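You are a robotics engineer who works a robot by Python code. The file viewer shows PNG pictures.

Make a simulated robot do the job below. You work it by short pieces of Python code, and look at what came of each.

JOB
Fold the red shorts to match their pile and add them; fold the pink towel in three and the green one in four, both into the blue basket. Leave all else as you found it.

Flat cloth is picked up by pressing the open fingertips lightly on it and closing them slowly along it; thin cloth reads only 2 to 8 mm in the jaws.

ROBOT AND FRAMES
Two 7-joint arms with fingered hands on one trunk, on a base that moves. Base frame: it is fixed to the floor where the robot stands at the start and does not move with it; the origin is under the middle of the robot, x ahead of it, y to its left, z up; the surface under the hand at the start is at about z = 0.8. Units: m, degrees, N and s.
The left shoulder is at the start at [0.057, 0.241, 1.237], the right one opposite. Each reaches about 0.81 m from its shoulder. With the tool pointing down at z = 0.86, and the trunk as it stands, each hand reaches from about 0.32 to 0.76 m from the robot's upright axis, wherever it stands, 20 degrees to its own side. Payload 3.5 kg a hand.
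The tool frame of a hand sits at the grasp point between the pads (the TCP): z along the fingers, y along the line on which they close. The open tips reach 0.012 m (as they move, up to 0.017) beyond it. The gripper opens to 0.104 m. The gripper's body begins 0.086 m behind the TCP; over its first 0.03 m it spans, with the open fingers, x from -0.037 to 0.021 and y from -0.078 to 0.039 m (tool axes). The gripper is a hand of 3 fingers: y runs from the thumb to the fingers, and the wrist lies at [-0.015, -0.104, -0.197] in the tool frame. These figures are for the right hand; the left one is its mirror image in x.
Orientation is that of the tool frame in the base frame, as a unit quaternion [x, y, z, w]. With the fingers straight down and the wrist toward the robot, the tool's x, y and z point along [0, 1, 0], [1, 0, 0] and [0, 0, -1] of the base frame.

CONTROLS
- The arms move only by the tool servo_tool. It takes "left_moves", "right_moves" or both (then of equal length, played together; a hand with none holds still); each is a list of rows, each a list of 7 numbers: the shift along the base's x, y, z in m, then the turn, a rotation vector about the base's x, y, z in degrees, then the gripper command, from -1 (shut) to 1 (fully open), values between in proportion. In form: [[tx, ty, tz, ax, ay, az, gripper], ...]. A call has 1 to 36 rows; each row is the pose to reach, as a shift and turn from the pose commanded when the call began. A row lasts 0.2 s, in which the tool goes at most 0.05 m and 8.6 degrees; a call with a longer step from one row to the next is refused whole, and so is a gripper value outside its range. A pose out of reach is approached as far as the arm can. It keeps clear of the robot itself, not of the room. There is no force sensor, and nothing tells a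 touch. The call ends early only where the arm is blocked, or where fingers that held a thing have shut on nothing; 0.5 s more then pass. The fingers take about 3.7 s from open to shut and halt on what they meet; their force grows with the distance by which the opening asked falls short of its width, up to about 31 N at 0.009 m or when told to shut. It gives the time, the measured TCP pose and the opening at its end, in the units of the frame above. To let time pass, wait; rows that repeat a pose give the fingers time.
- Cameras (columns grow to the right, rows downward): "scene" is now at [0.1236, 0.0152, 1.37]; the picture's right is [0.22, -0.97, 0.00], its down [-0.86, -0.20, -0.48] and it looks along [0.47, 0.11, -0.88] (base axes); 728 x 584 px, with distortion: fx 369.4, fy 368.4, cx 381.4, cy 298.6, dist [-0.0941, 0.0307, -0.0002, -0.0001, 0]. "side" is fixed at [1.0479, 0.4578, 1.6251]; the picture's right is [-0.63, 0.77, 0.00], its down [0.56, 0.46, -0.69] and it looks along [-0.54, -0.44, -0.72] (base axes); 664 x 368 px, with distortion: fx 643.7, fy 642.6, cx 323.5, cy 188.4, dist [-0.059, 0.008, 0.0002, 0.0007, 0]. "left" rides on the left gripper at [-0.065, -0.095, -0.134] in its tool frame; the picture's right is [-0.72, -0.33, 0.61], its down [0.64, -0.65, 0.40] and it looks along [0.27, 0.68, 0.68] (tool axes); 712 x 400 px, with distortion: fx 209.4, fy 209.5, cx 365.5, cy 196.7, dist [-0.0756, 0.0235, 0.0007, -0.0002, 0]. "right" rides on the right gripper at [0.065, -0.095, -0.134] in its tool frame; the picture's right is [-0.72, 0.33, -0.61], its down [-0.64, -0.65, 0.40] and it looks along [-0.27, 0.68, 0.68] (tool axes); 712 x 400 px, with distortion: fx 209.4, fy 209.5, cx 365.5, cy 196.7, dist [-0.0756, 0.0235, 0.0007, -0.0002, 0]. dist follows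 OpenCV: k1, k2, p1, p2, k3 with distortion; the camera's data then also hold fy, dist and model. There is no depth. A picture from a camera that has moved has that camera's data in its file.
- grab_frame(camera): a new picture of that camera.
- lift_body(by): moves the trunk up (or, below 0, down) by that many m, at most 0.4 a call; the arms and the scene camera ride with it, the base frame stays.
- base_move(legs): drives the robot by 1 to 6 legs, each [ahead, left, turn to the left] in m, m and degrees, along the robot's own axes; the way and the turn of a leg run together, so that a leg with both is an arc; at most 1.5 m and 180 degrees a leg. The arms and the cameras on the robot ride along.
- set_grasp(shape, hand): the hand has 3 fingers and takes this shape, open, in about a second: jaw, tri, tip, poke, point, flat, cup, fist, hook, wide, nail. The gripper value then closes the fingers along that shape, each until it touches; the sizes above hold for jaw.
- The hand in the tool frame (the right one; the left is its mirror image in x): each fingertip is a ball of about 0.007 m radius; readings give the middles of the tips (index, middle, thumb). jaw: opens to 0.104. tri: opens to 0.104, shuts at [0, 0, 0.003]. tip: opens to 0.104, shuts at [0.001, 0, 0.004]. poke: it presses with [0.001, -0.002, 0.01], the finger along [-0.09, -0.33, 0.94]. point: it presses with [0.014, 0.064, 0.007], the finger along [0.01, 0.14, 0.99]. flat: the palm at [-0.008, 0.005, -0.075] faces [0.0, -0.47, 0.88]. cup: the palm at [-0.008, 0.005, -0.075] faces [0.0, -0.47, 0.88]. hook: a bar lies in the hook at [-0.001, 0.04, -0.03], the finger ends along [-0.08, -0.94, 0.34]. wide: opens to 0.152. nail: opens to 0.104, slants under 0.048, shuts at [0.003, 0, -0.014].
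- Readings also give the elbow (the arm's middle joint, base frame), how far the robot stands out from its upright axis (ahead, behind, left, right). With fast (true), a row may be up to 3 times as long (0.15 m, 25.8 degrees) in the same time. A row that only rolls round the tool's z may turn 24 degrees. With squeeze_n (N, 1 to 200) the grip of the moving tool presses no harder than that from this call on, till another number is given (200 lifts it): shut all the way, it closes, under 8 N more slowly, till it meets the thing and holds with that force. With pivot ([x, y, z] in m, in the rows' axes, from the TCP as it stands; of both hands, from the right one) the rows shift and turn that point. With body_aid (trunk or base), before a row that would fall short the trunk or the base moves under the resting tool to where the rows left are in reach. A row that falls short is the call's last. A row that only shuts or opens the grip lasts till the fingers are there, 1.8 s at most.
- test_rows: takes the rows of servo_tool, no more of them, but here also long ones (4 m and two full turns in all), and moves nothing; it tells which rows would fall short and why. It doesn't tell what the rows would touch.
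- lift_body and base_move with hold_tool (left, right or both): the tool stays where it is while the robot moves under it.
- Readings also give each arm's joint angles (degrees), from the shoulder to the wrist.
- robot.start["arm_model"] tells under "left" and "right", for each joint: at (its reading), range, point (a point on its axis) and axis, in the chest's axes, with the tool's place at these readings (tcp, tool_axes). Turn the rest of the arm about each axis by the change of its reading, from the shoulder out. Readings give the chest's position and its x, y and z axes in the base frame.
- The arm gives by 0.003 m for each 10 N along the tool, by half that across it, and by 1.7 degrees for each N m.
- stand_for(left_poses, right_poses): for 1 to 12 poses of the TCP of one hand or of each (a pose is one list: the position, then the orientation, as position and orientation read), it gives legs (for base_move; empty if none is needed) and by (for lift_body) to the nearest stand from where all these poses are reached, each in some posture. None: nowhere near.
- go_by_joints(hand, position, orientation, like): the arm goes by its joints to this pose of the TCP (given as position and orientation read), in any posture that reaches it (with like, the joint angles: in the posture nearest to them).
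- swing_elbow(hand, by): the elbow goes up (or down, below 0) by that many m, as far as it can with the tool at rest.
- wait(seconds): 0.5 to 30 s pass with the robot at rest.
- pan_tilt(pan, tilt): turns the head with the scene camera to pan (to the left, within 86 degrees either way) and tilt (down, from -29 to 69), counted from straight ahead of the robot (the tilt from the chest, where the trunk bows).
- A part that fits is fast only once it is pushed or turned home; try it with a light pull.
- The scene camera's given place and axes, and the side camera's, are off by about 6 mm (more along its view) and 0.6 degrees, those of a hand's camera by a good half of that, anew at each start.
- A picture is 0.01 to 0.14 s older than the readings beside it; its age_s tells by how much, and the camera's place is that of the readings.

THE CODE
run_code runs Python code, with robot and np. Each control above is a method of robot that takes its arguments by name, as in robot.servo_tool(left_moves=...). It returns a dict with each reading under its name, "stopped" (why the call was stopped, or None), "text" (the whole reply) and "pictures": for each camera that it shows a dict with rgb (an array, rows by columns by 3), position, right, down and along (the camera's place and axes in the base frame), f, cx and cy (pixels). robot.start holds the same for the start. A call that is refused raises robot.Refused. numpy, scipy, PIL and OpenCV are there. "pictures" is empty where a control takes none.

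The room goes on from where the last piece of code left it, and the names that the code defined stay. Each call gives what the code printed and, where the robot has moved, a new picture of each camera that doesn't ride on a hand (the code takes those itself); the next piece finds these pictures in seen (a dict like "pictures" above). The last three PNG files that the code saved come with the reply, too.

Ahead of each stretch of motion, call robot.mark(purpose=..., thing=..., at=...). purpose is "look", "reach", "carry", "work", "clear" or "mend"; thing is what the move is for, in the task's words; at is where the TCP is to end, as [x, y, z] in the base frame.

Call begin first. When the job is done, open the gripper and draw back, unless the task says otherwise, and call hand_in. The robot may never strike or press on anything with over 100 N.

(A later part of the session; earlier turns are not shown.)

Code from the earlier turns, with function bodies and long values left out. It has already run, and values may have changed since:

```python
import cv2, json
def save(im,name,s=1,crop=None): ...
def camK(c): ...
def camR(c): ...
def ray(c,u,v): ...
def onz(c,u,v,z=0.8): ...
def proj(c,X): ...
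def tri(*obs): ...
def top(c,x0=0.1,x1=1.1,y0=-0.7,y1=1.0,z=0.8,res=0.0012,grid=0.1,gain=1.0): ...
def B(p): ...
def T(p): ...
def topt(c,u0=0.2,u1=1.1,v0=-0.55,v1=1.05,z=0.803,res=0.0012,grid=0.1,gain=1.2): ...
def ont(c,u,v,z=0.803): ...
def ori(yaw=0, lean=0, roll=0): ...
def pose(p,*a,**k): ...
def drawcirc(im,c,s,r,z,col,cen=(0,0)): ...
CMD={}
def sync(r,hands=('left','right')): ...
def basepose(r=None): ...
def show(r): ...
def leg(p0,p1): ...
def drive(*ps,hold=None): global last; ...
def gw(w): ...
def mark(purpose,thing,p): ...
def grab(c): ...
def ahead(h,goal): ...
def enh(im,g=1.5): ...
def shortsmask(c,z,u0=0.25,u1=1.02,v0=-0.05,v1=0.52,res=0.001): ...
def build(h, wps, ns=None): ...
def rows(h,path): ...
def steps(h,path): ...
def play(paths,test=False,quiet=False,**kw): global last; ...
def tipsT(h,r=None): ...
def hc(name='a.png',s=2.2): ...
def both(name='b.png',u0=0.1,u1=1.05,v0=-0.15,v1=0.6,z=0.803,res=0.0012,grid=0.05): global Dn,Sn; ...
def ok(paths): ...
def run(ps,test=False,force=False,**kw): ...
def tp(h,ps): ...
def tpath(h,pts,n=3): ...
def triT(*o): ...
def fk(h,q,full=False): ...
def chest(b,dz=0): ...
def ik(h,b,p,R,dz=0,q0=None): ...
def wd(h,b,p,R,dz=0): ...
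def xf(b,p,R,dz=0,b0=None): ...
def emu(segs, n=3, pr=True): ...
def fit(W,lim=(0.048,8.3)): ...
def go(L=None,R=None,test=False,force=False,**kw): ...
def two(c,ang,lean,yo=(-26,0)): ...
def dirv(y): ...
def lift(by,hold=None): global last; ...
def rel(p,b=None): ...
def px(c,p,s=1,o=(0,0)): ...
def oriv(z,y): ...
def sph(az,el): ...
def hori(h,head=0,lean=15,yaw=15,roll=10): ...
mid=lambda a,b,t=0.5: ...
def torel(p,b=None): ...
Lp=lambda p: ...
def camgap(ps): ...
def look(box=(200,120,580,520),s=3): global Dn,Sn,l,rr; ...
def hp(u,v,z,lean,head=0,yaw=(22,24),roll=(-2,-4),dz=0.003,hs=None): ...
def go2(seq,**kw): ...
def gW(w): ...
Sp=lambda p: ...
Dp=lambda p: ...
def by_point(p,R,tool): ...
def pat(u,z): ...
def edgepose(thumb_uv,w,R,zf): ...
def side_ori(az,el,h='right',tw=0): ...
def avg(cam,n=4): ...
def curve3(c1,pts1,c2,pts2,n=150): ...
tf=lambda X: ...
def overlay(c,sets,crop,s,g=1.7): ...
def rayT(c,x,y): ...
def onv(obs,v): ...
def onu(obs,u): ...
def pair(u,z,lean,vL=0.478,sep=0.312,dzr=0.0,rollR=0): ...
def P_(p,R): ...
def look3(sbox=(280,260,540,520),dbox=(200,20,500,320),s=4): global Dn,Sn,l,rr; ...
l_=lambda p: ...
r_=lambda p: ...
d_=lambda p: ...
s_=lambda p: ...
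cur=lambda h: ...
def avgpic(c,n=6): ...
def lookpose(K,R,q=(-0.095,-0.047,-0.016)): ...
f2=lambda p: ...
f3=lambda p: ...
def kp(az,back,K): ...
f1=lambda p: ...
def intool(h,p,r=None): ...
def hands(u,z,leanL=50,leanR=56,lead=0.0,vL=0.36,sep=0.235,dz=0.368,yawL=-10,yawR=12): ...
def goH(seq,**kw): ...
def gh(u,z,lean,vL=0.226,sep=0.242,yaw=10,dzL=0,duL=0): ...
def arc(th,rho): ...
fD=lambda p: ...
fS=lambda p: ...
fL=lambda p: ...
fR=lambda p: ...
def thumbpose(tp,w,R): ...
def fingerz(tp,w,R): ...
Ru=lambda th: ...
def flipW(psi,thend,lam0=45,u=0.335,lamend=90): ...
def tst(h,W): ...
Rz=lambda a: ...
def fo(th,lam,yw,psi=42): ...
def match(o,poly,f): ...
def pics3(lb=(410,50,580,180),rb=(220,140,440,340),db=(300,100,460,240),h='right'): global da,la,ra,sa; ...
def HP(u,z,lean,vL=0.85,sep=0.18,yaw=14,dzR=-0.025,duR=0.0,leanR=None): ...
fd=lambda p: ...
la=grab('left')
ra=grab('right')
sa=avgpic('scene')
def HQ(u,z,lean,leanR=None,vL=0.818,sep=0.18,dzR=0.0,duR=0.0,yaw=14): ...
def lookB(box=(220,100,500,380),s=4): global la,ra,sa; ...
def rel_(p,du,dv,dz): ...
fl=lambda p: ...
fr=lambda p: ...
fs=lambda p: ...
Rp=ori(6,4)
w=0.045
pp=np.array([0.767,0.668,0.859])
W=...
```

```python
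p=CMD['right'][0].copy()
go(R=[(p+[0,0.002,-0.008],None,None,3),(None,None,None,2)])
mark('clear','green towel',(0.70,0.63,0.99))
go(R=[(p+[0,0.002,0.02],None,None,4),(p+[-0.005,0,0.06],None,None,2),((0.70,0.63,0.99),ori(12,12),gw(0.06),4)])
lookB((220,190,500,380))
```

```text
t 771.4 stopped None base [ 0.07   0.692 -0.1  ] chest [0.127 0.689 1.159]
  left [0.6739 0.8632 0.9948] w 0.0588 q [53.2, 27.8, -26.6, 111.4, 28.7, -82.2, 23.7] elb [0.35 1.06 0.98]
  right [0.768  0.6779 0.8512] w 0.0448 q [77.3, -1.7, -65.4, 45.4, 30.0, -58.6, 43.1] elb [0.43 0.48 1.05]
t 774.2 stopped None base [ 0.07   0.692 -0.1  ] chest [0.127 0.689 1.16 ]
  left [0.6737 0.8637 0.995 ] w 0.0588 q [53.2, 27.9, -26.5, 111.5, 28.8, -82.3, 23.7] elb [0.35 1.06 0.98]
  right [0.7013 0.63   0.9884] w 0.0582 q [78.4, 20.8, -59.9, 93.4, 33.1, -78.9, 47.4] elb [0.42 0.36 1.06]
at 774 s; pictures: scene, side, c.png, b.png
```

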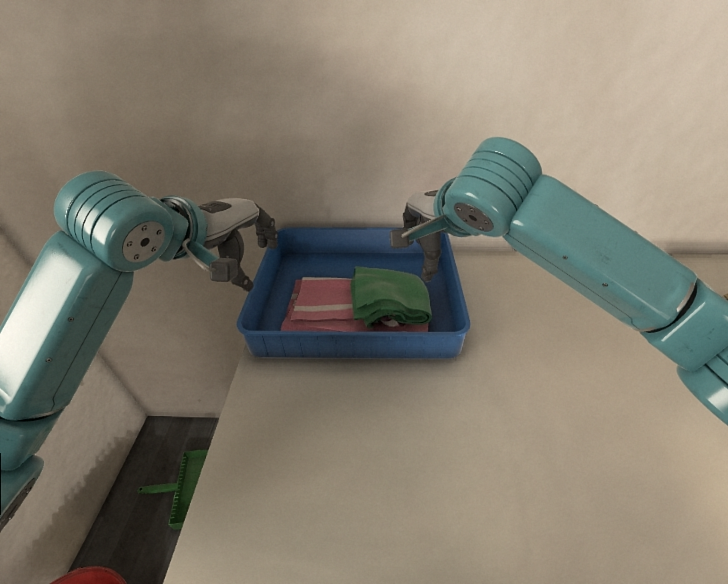

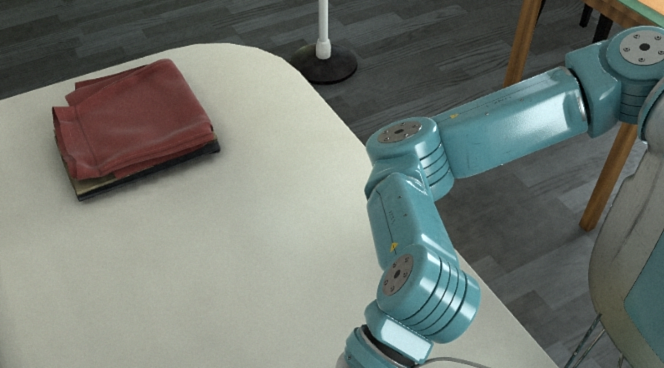

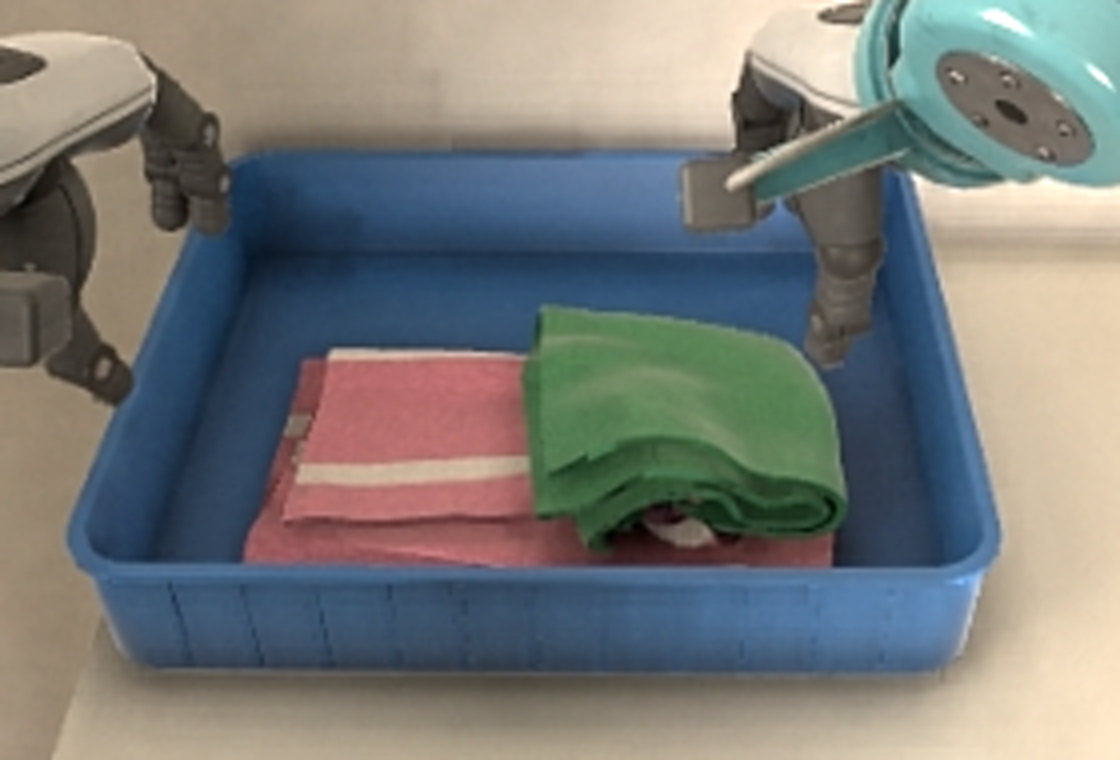

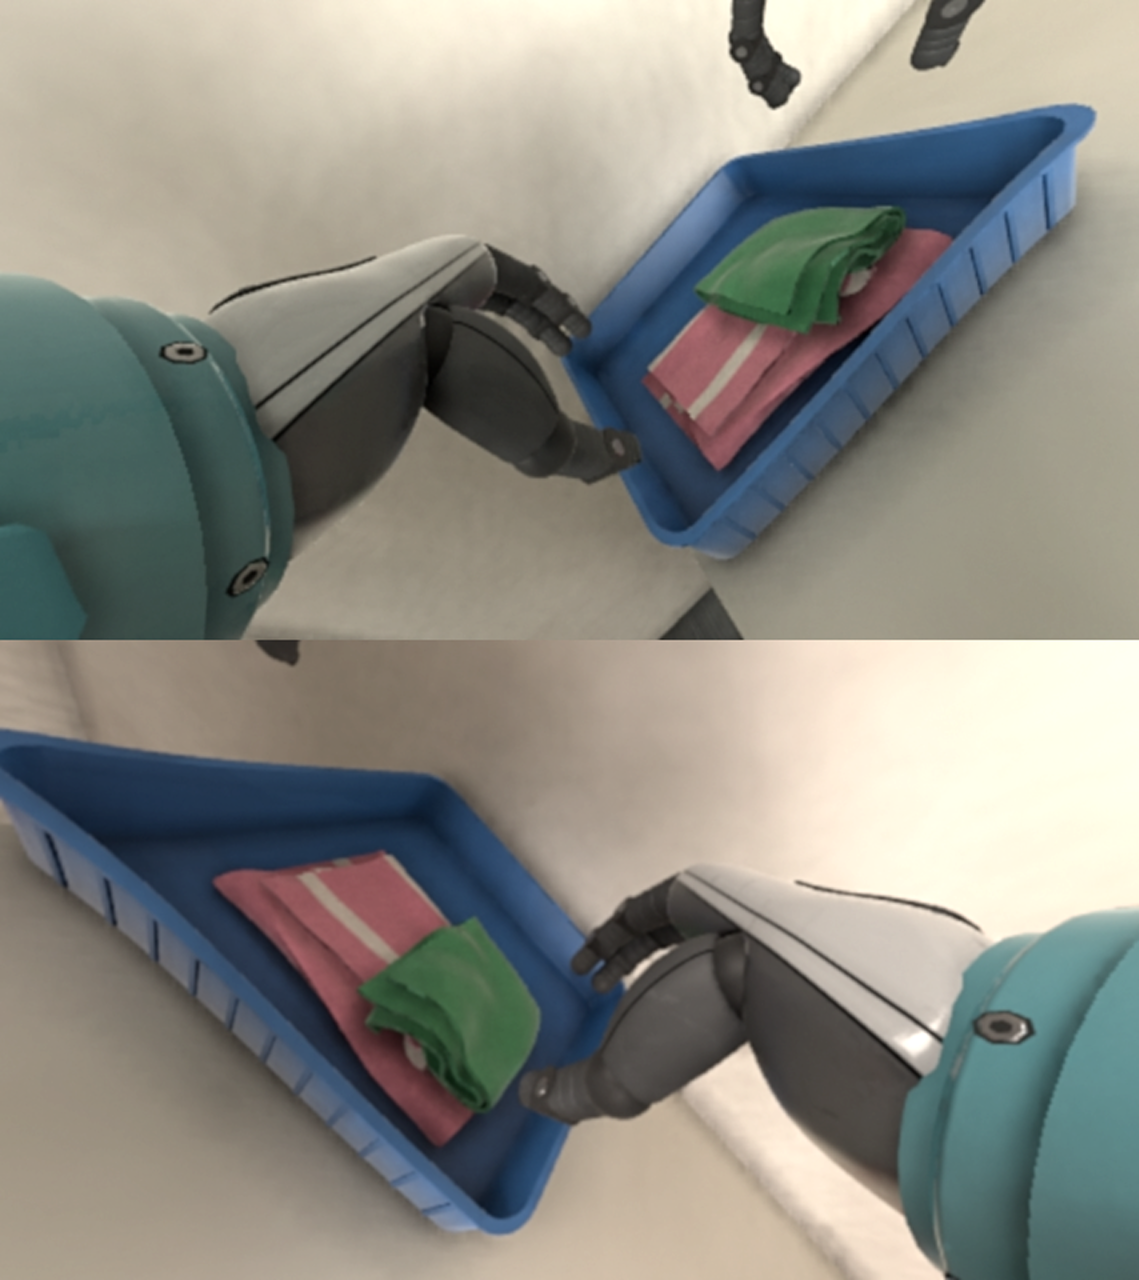

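```python
save(np.hstack([cv2.resize(enh(la['rgb'],1.8)[110:305,390:610],None,fx=3.6,fy=3.6,interpolation=cv2.INTER_CUBIC),cv2.resize(enh(ra['rgb'],1.8)[125:320,125:345],None,fx=3.6,fy=3.6,interpolation=cv2.INTER_CUBIC)]),'a.png')
save(enh(sa['rgb'],1.9),'c.png',7,(272,255,442,340))
da=avgpic('side')
save(np.vstack([robot.start['pictures']['side']['rgb'],da['rgb']]),'b.png',1.7)
```

```text
at 774 s; pictures: a.png, c.png, b.png
```

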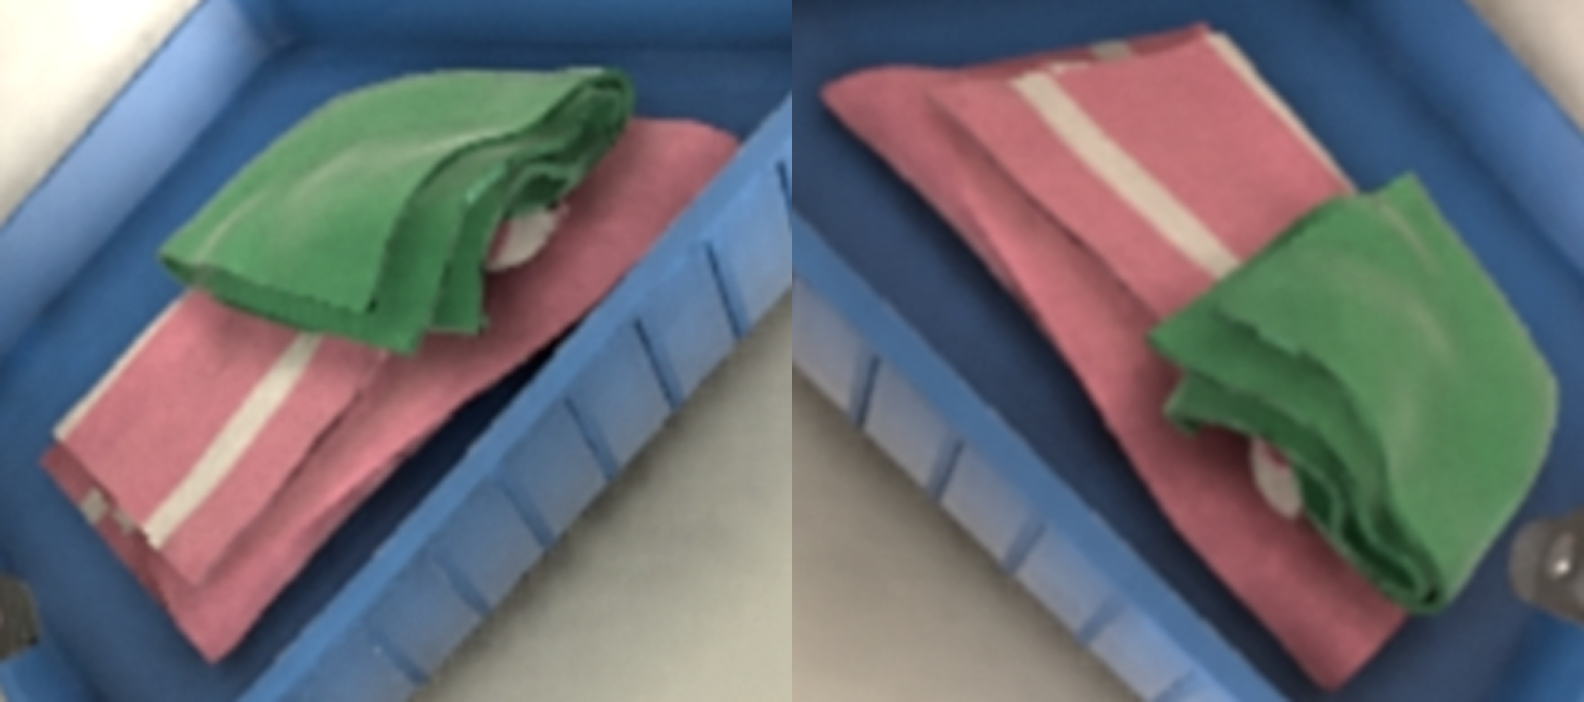

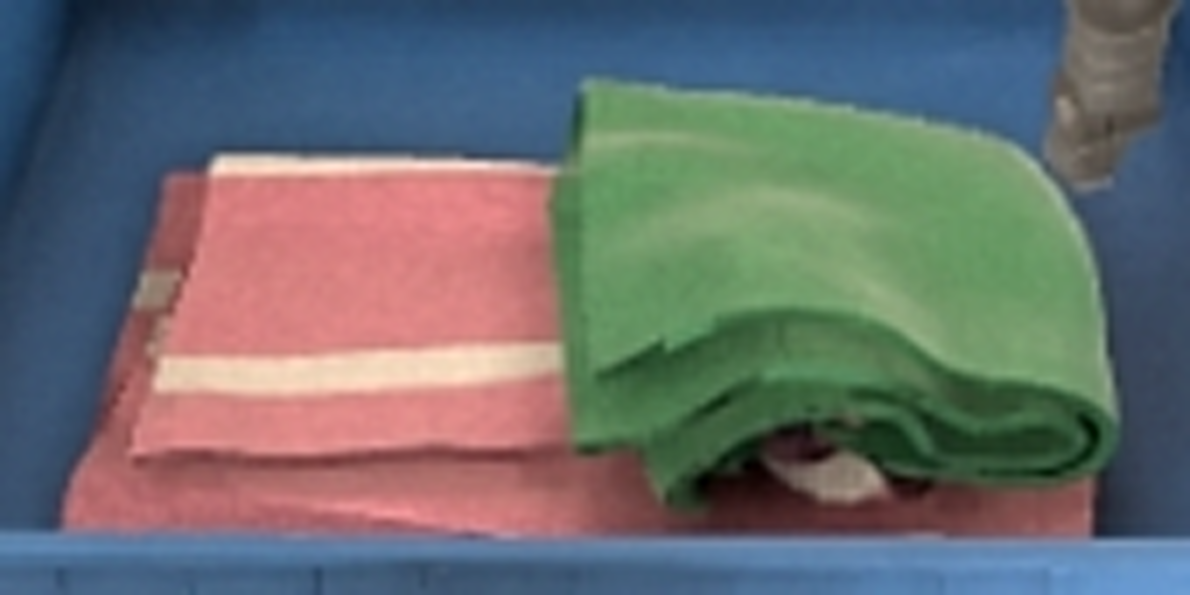

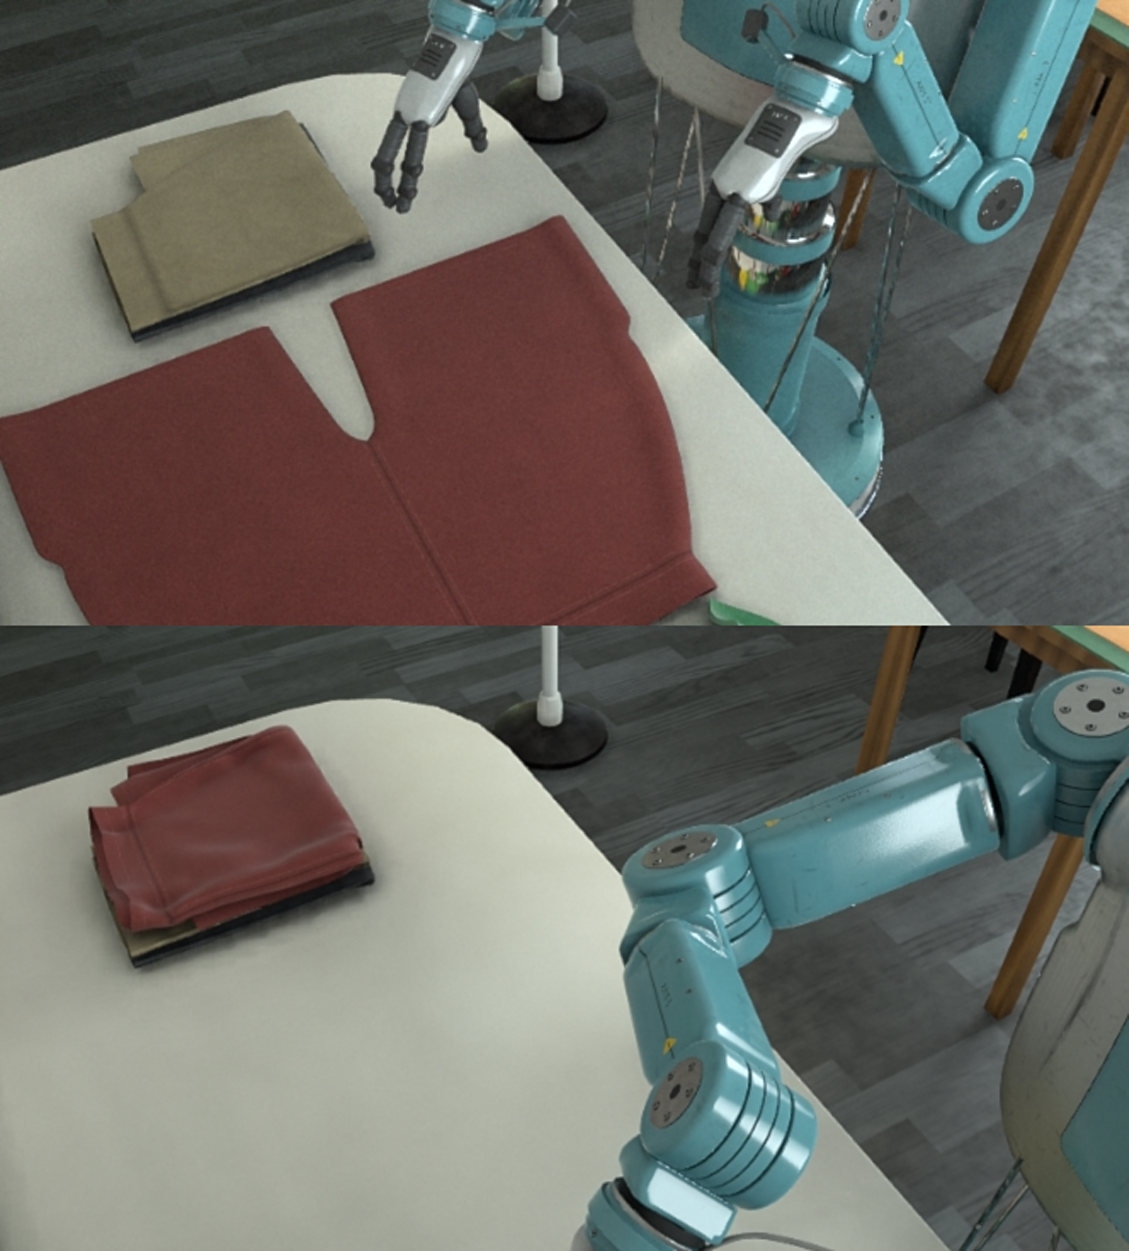

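```python
WL=[((0.55,0.90,1.02),ori(-10,15),1.0,8)]; WR=[((0.55,0.50,1.02),ori(10,15),1.0,8)]
if go(L=WL,R=WR,test=True):
    mark('clear','pink towel and green towel',(0.55,0.50,1.02))
    go(L=WL,R=WR)
sa=avgpic('scene')
save(enh(sa['rgb'],1.7),'c.png',4,(220,190,500,380))
```

```text
{'left': (np.float64(0.0163), np.float64(0.62)), 'right': (np.float64(0.0251), np.float64(0.45))} every row is in reach
t 776.2 stopped None base [ 0.07   0.692 -0.1  ] chest [0.128 0.69  1.159]
  left [0.551  0.8995 1.0185] w 0.1023 q [45.9, 36.9, -17.3, 139.2, 35.6, -102.8, 35.2] elb [0.32 1.1  0.97]
  right [0.551  0.5001 1.018 ] w 0.0988 q [68.2, 54.3, -47.9, 138.9, 42.6, -88.5, 58.0] elb [0.32 0.22 1.07]
at 776 s; pictures: scene, side, c.png
```

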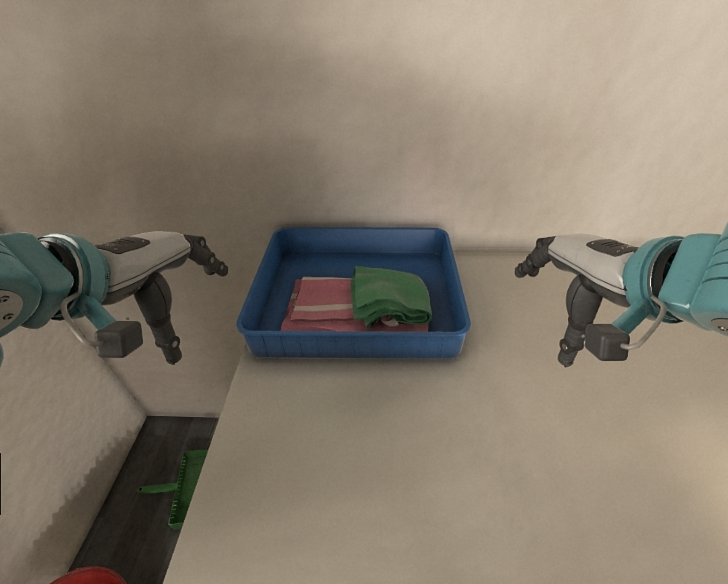

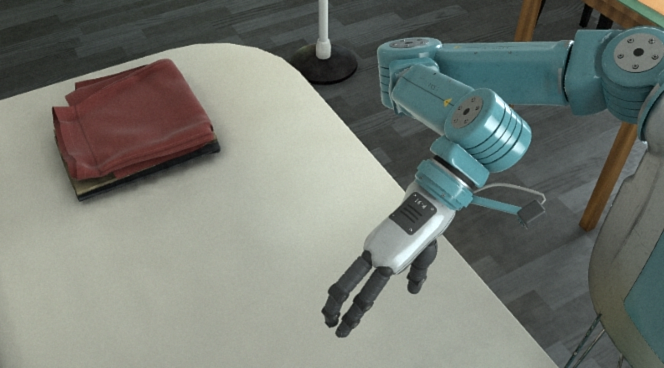

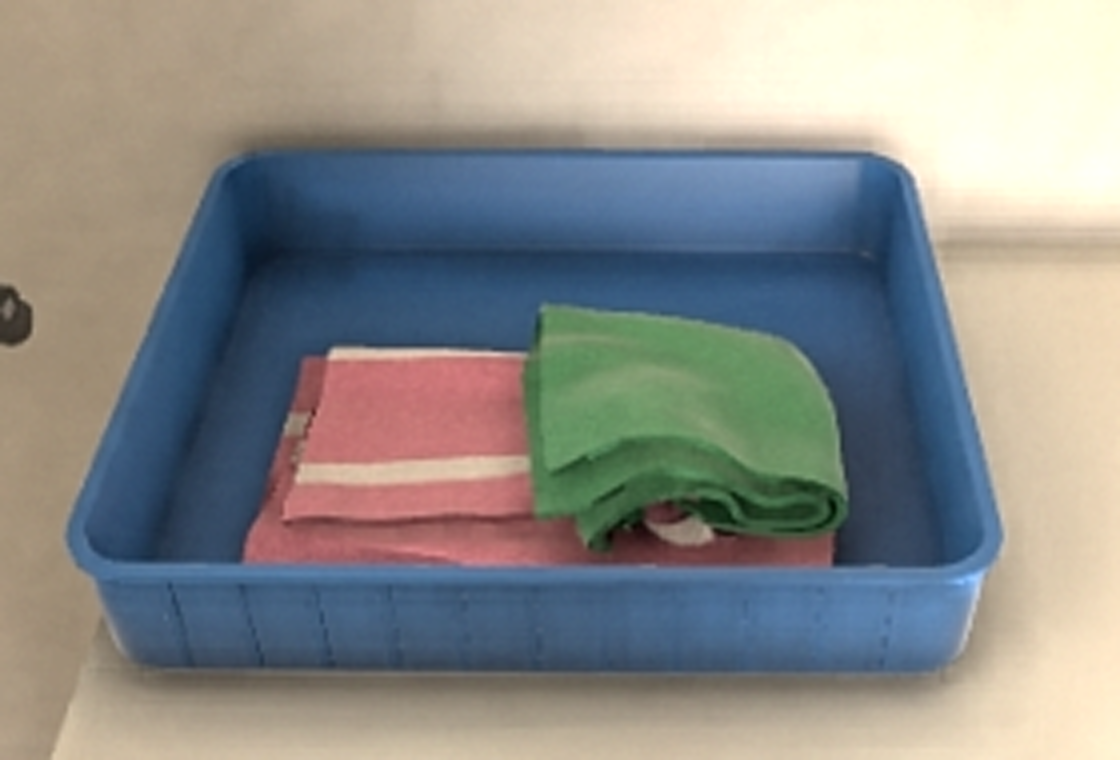

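Request:
hand_in()

```text
Handed in.
```

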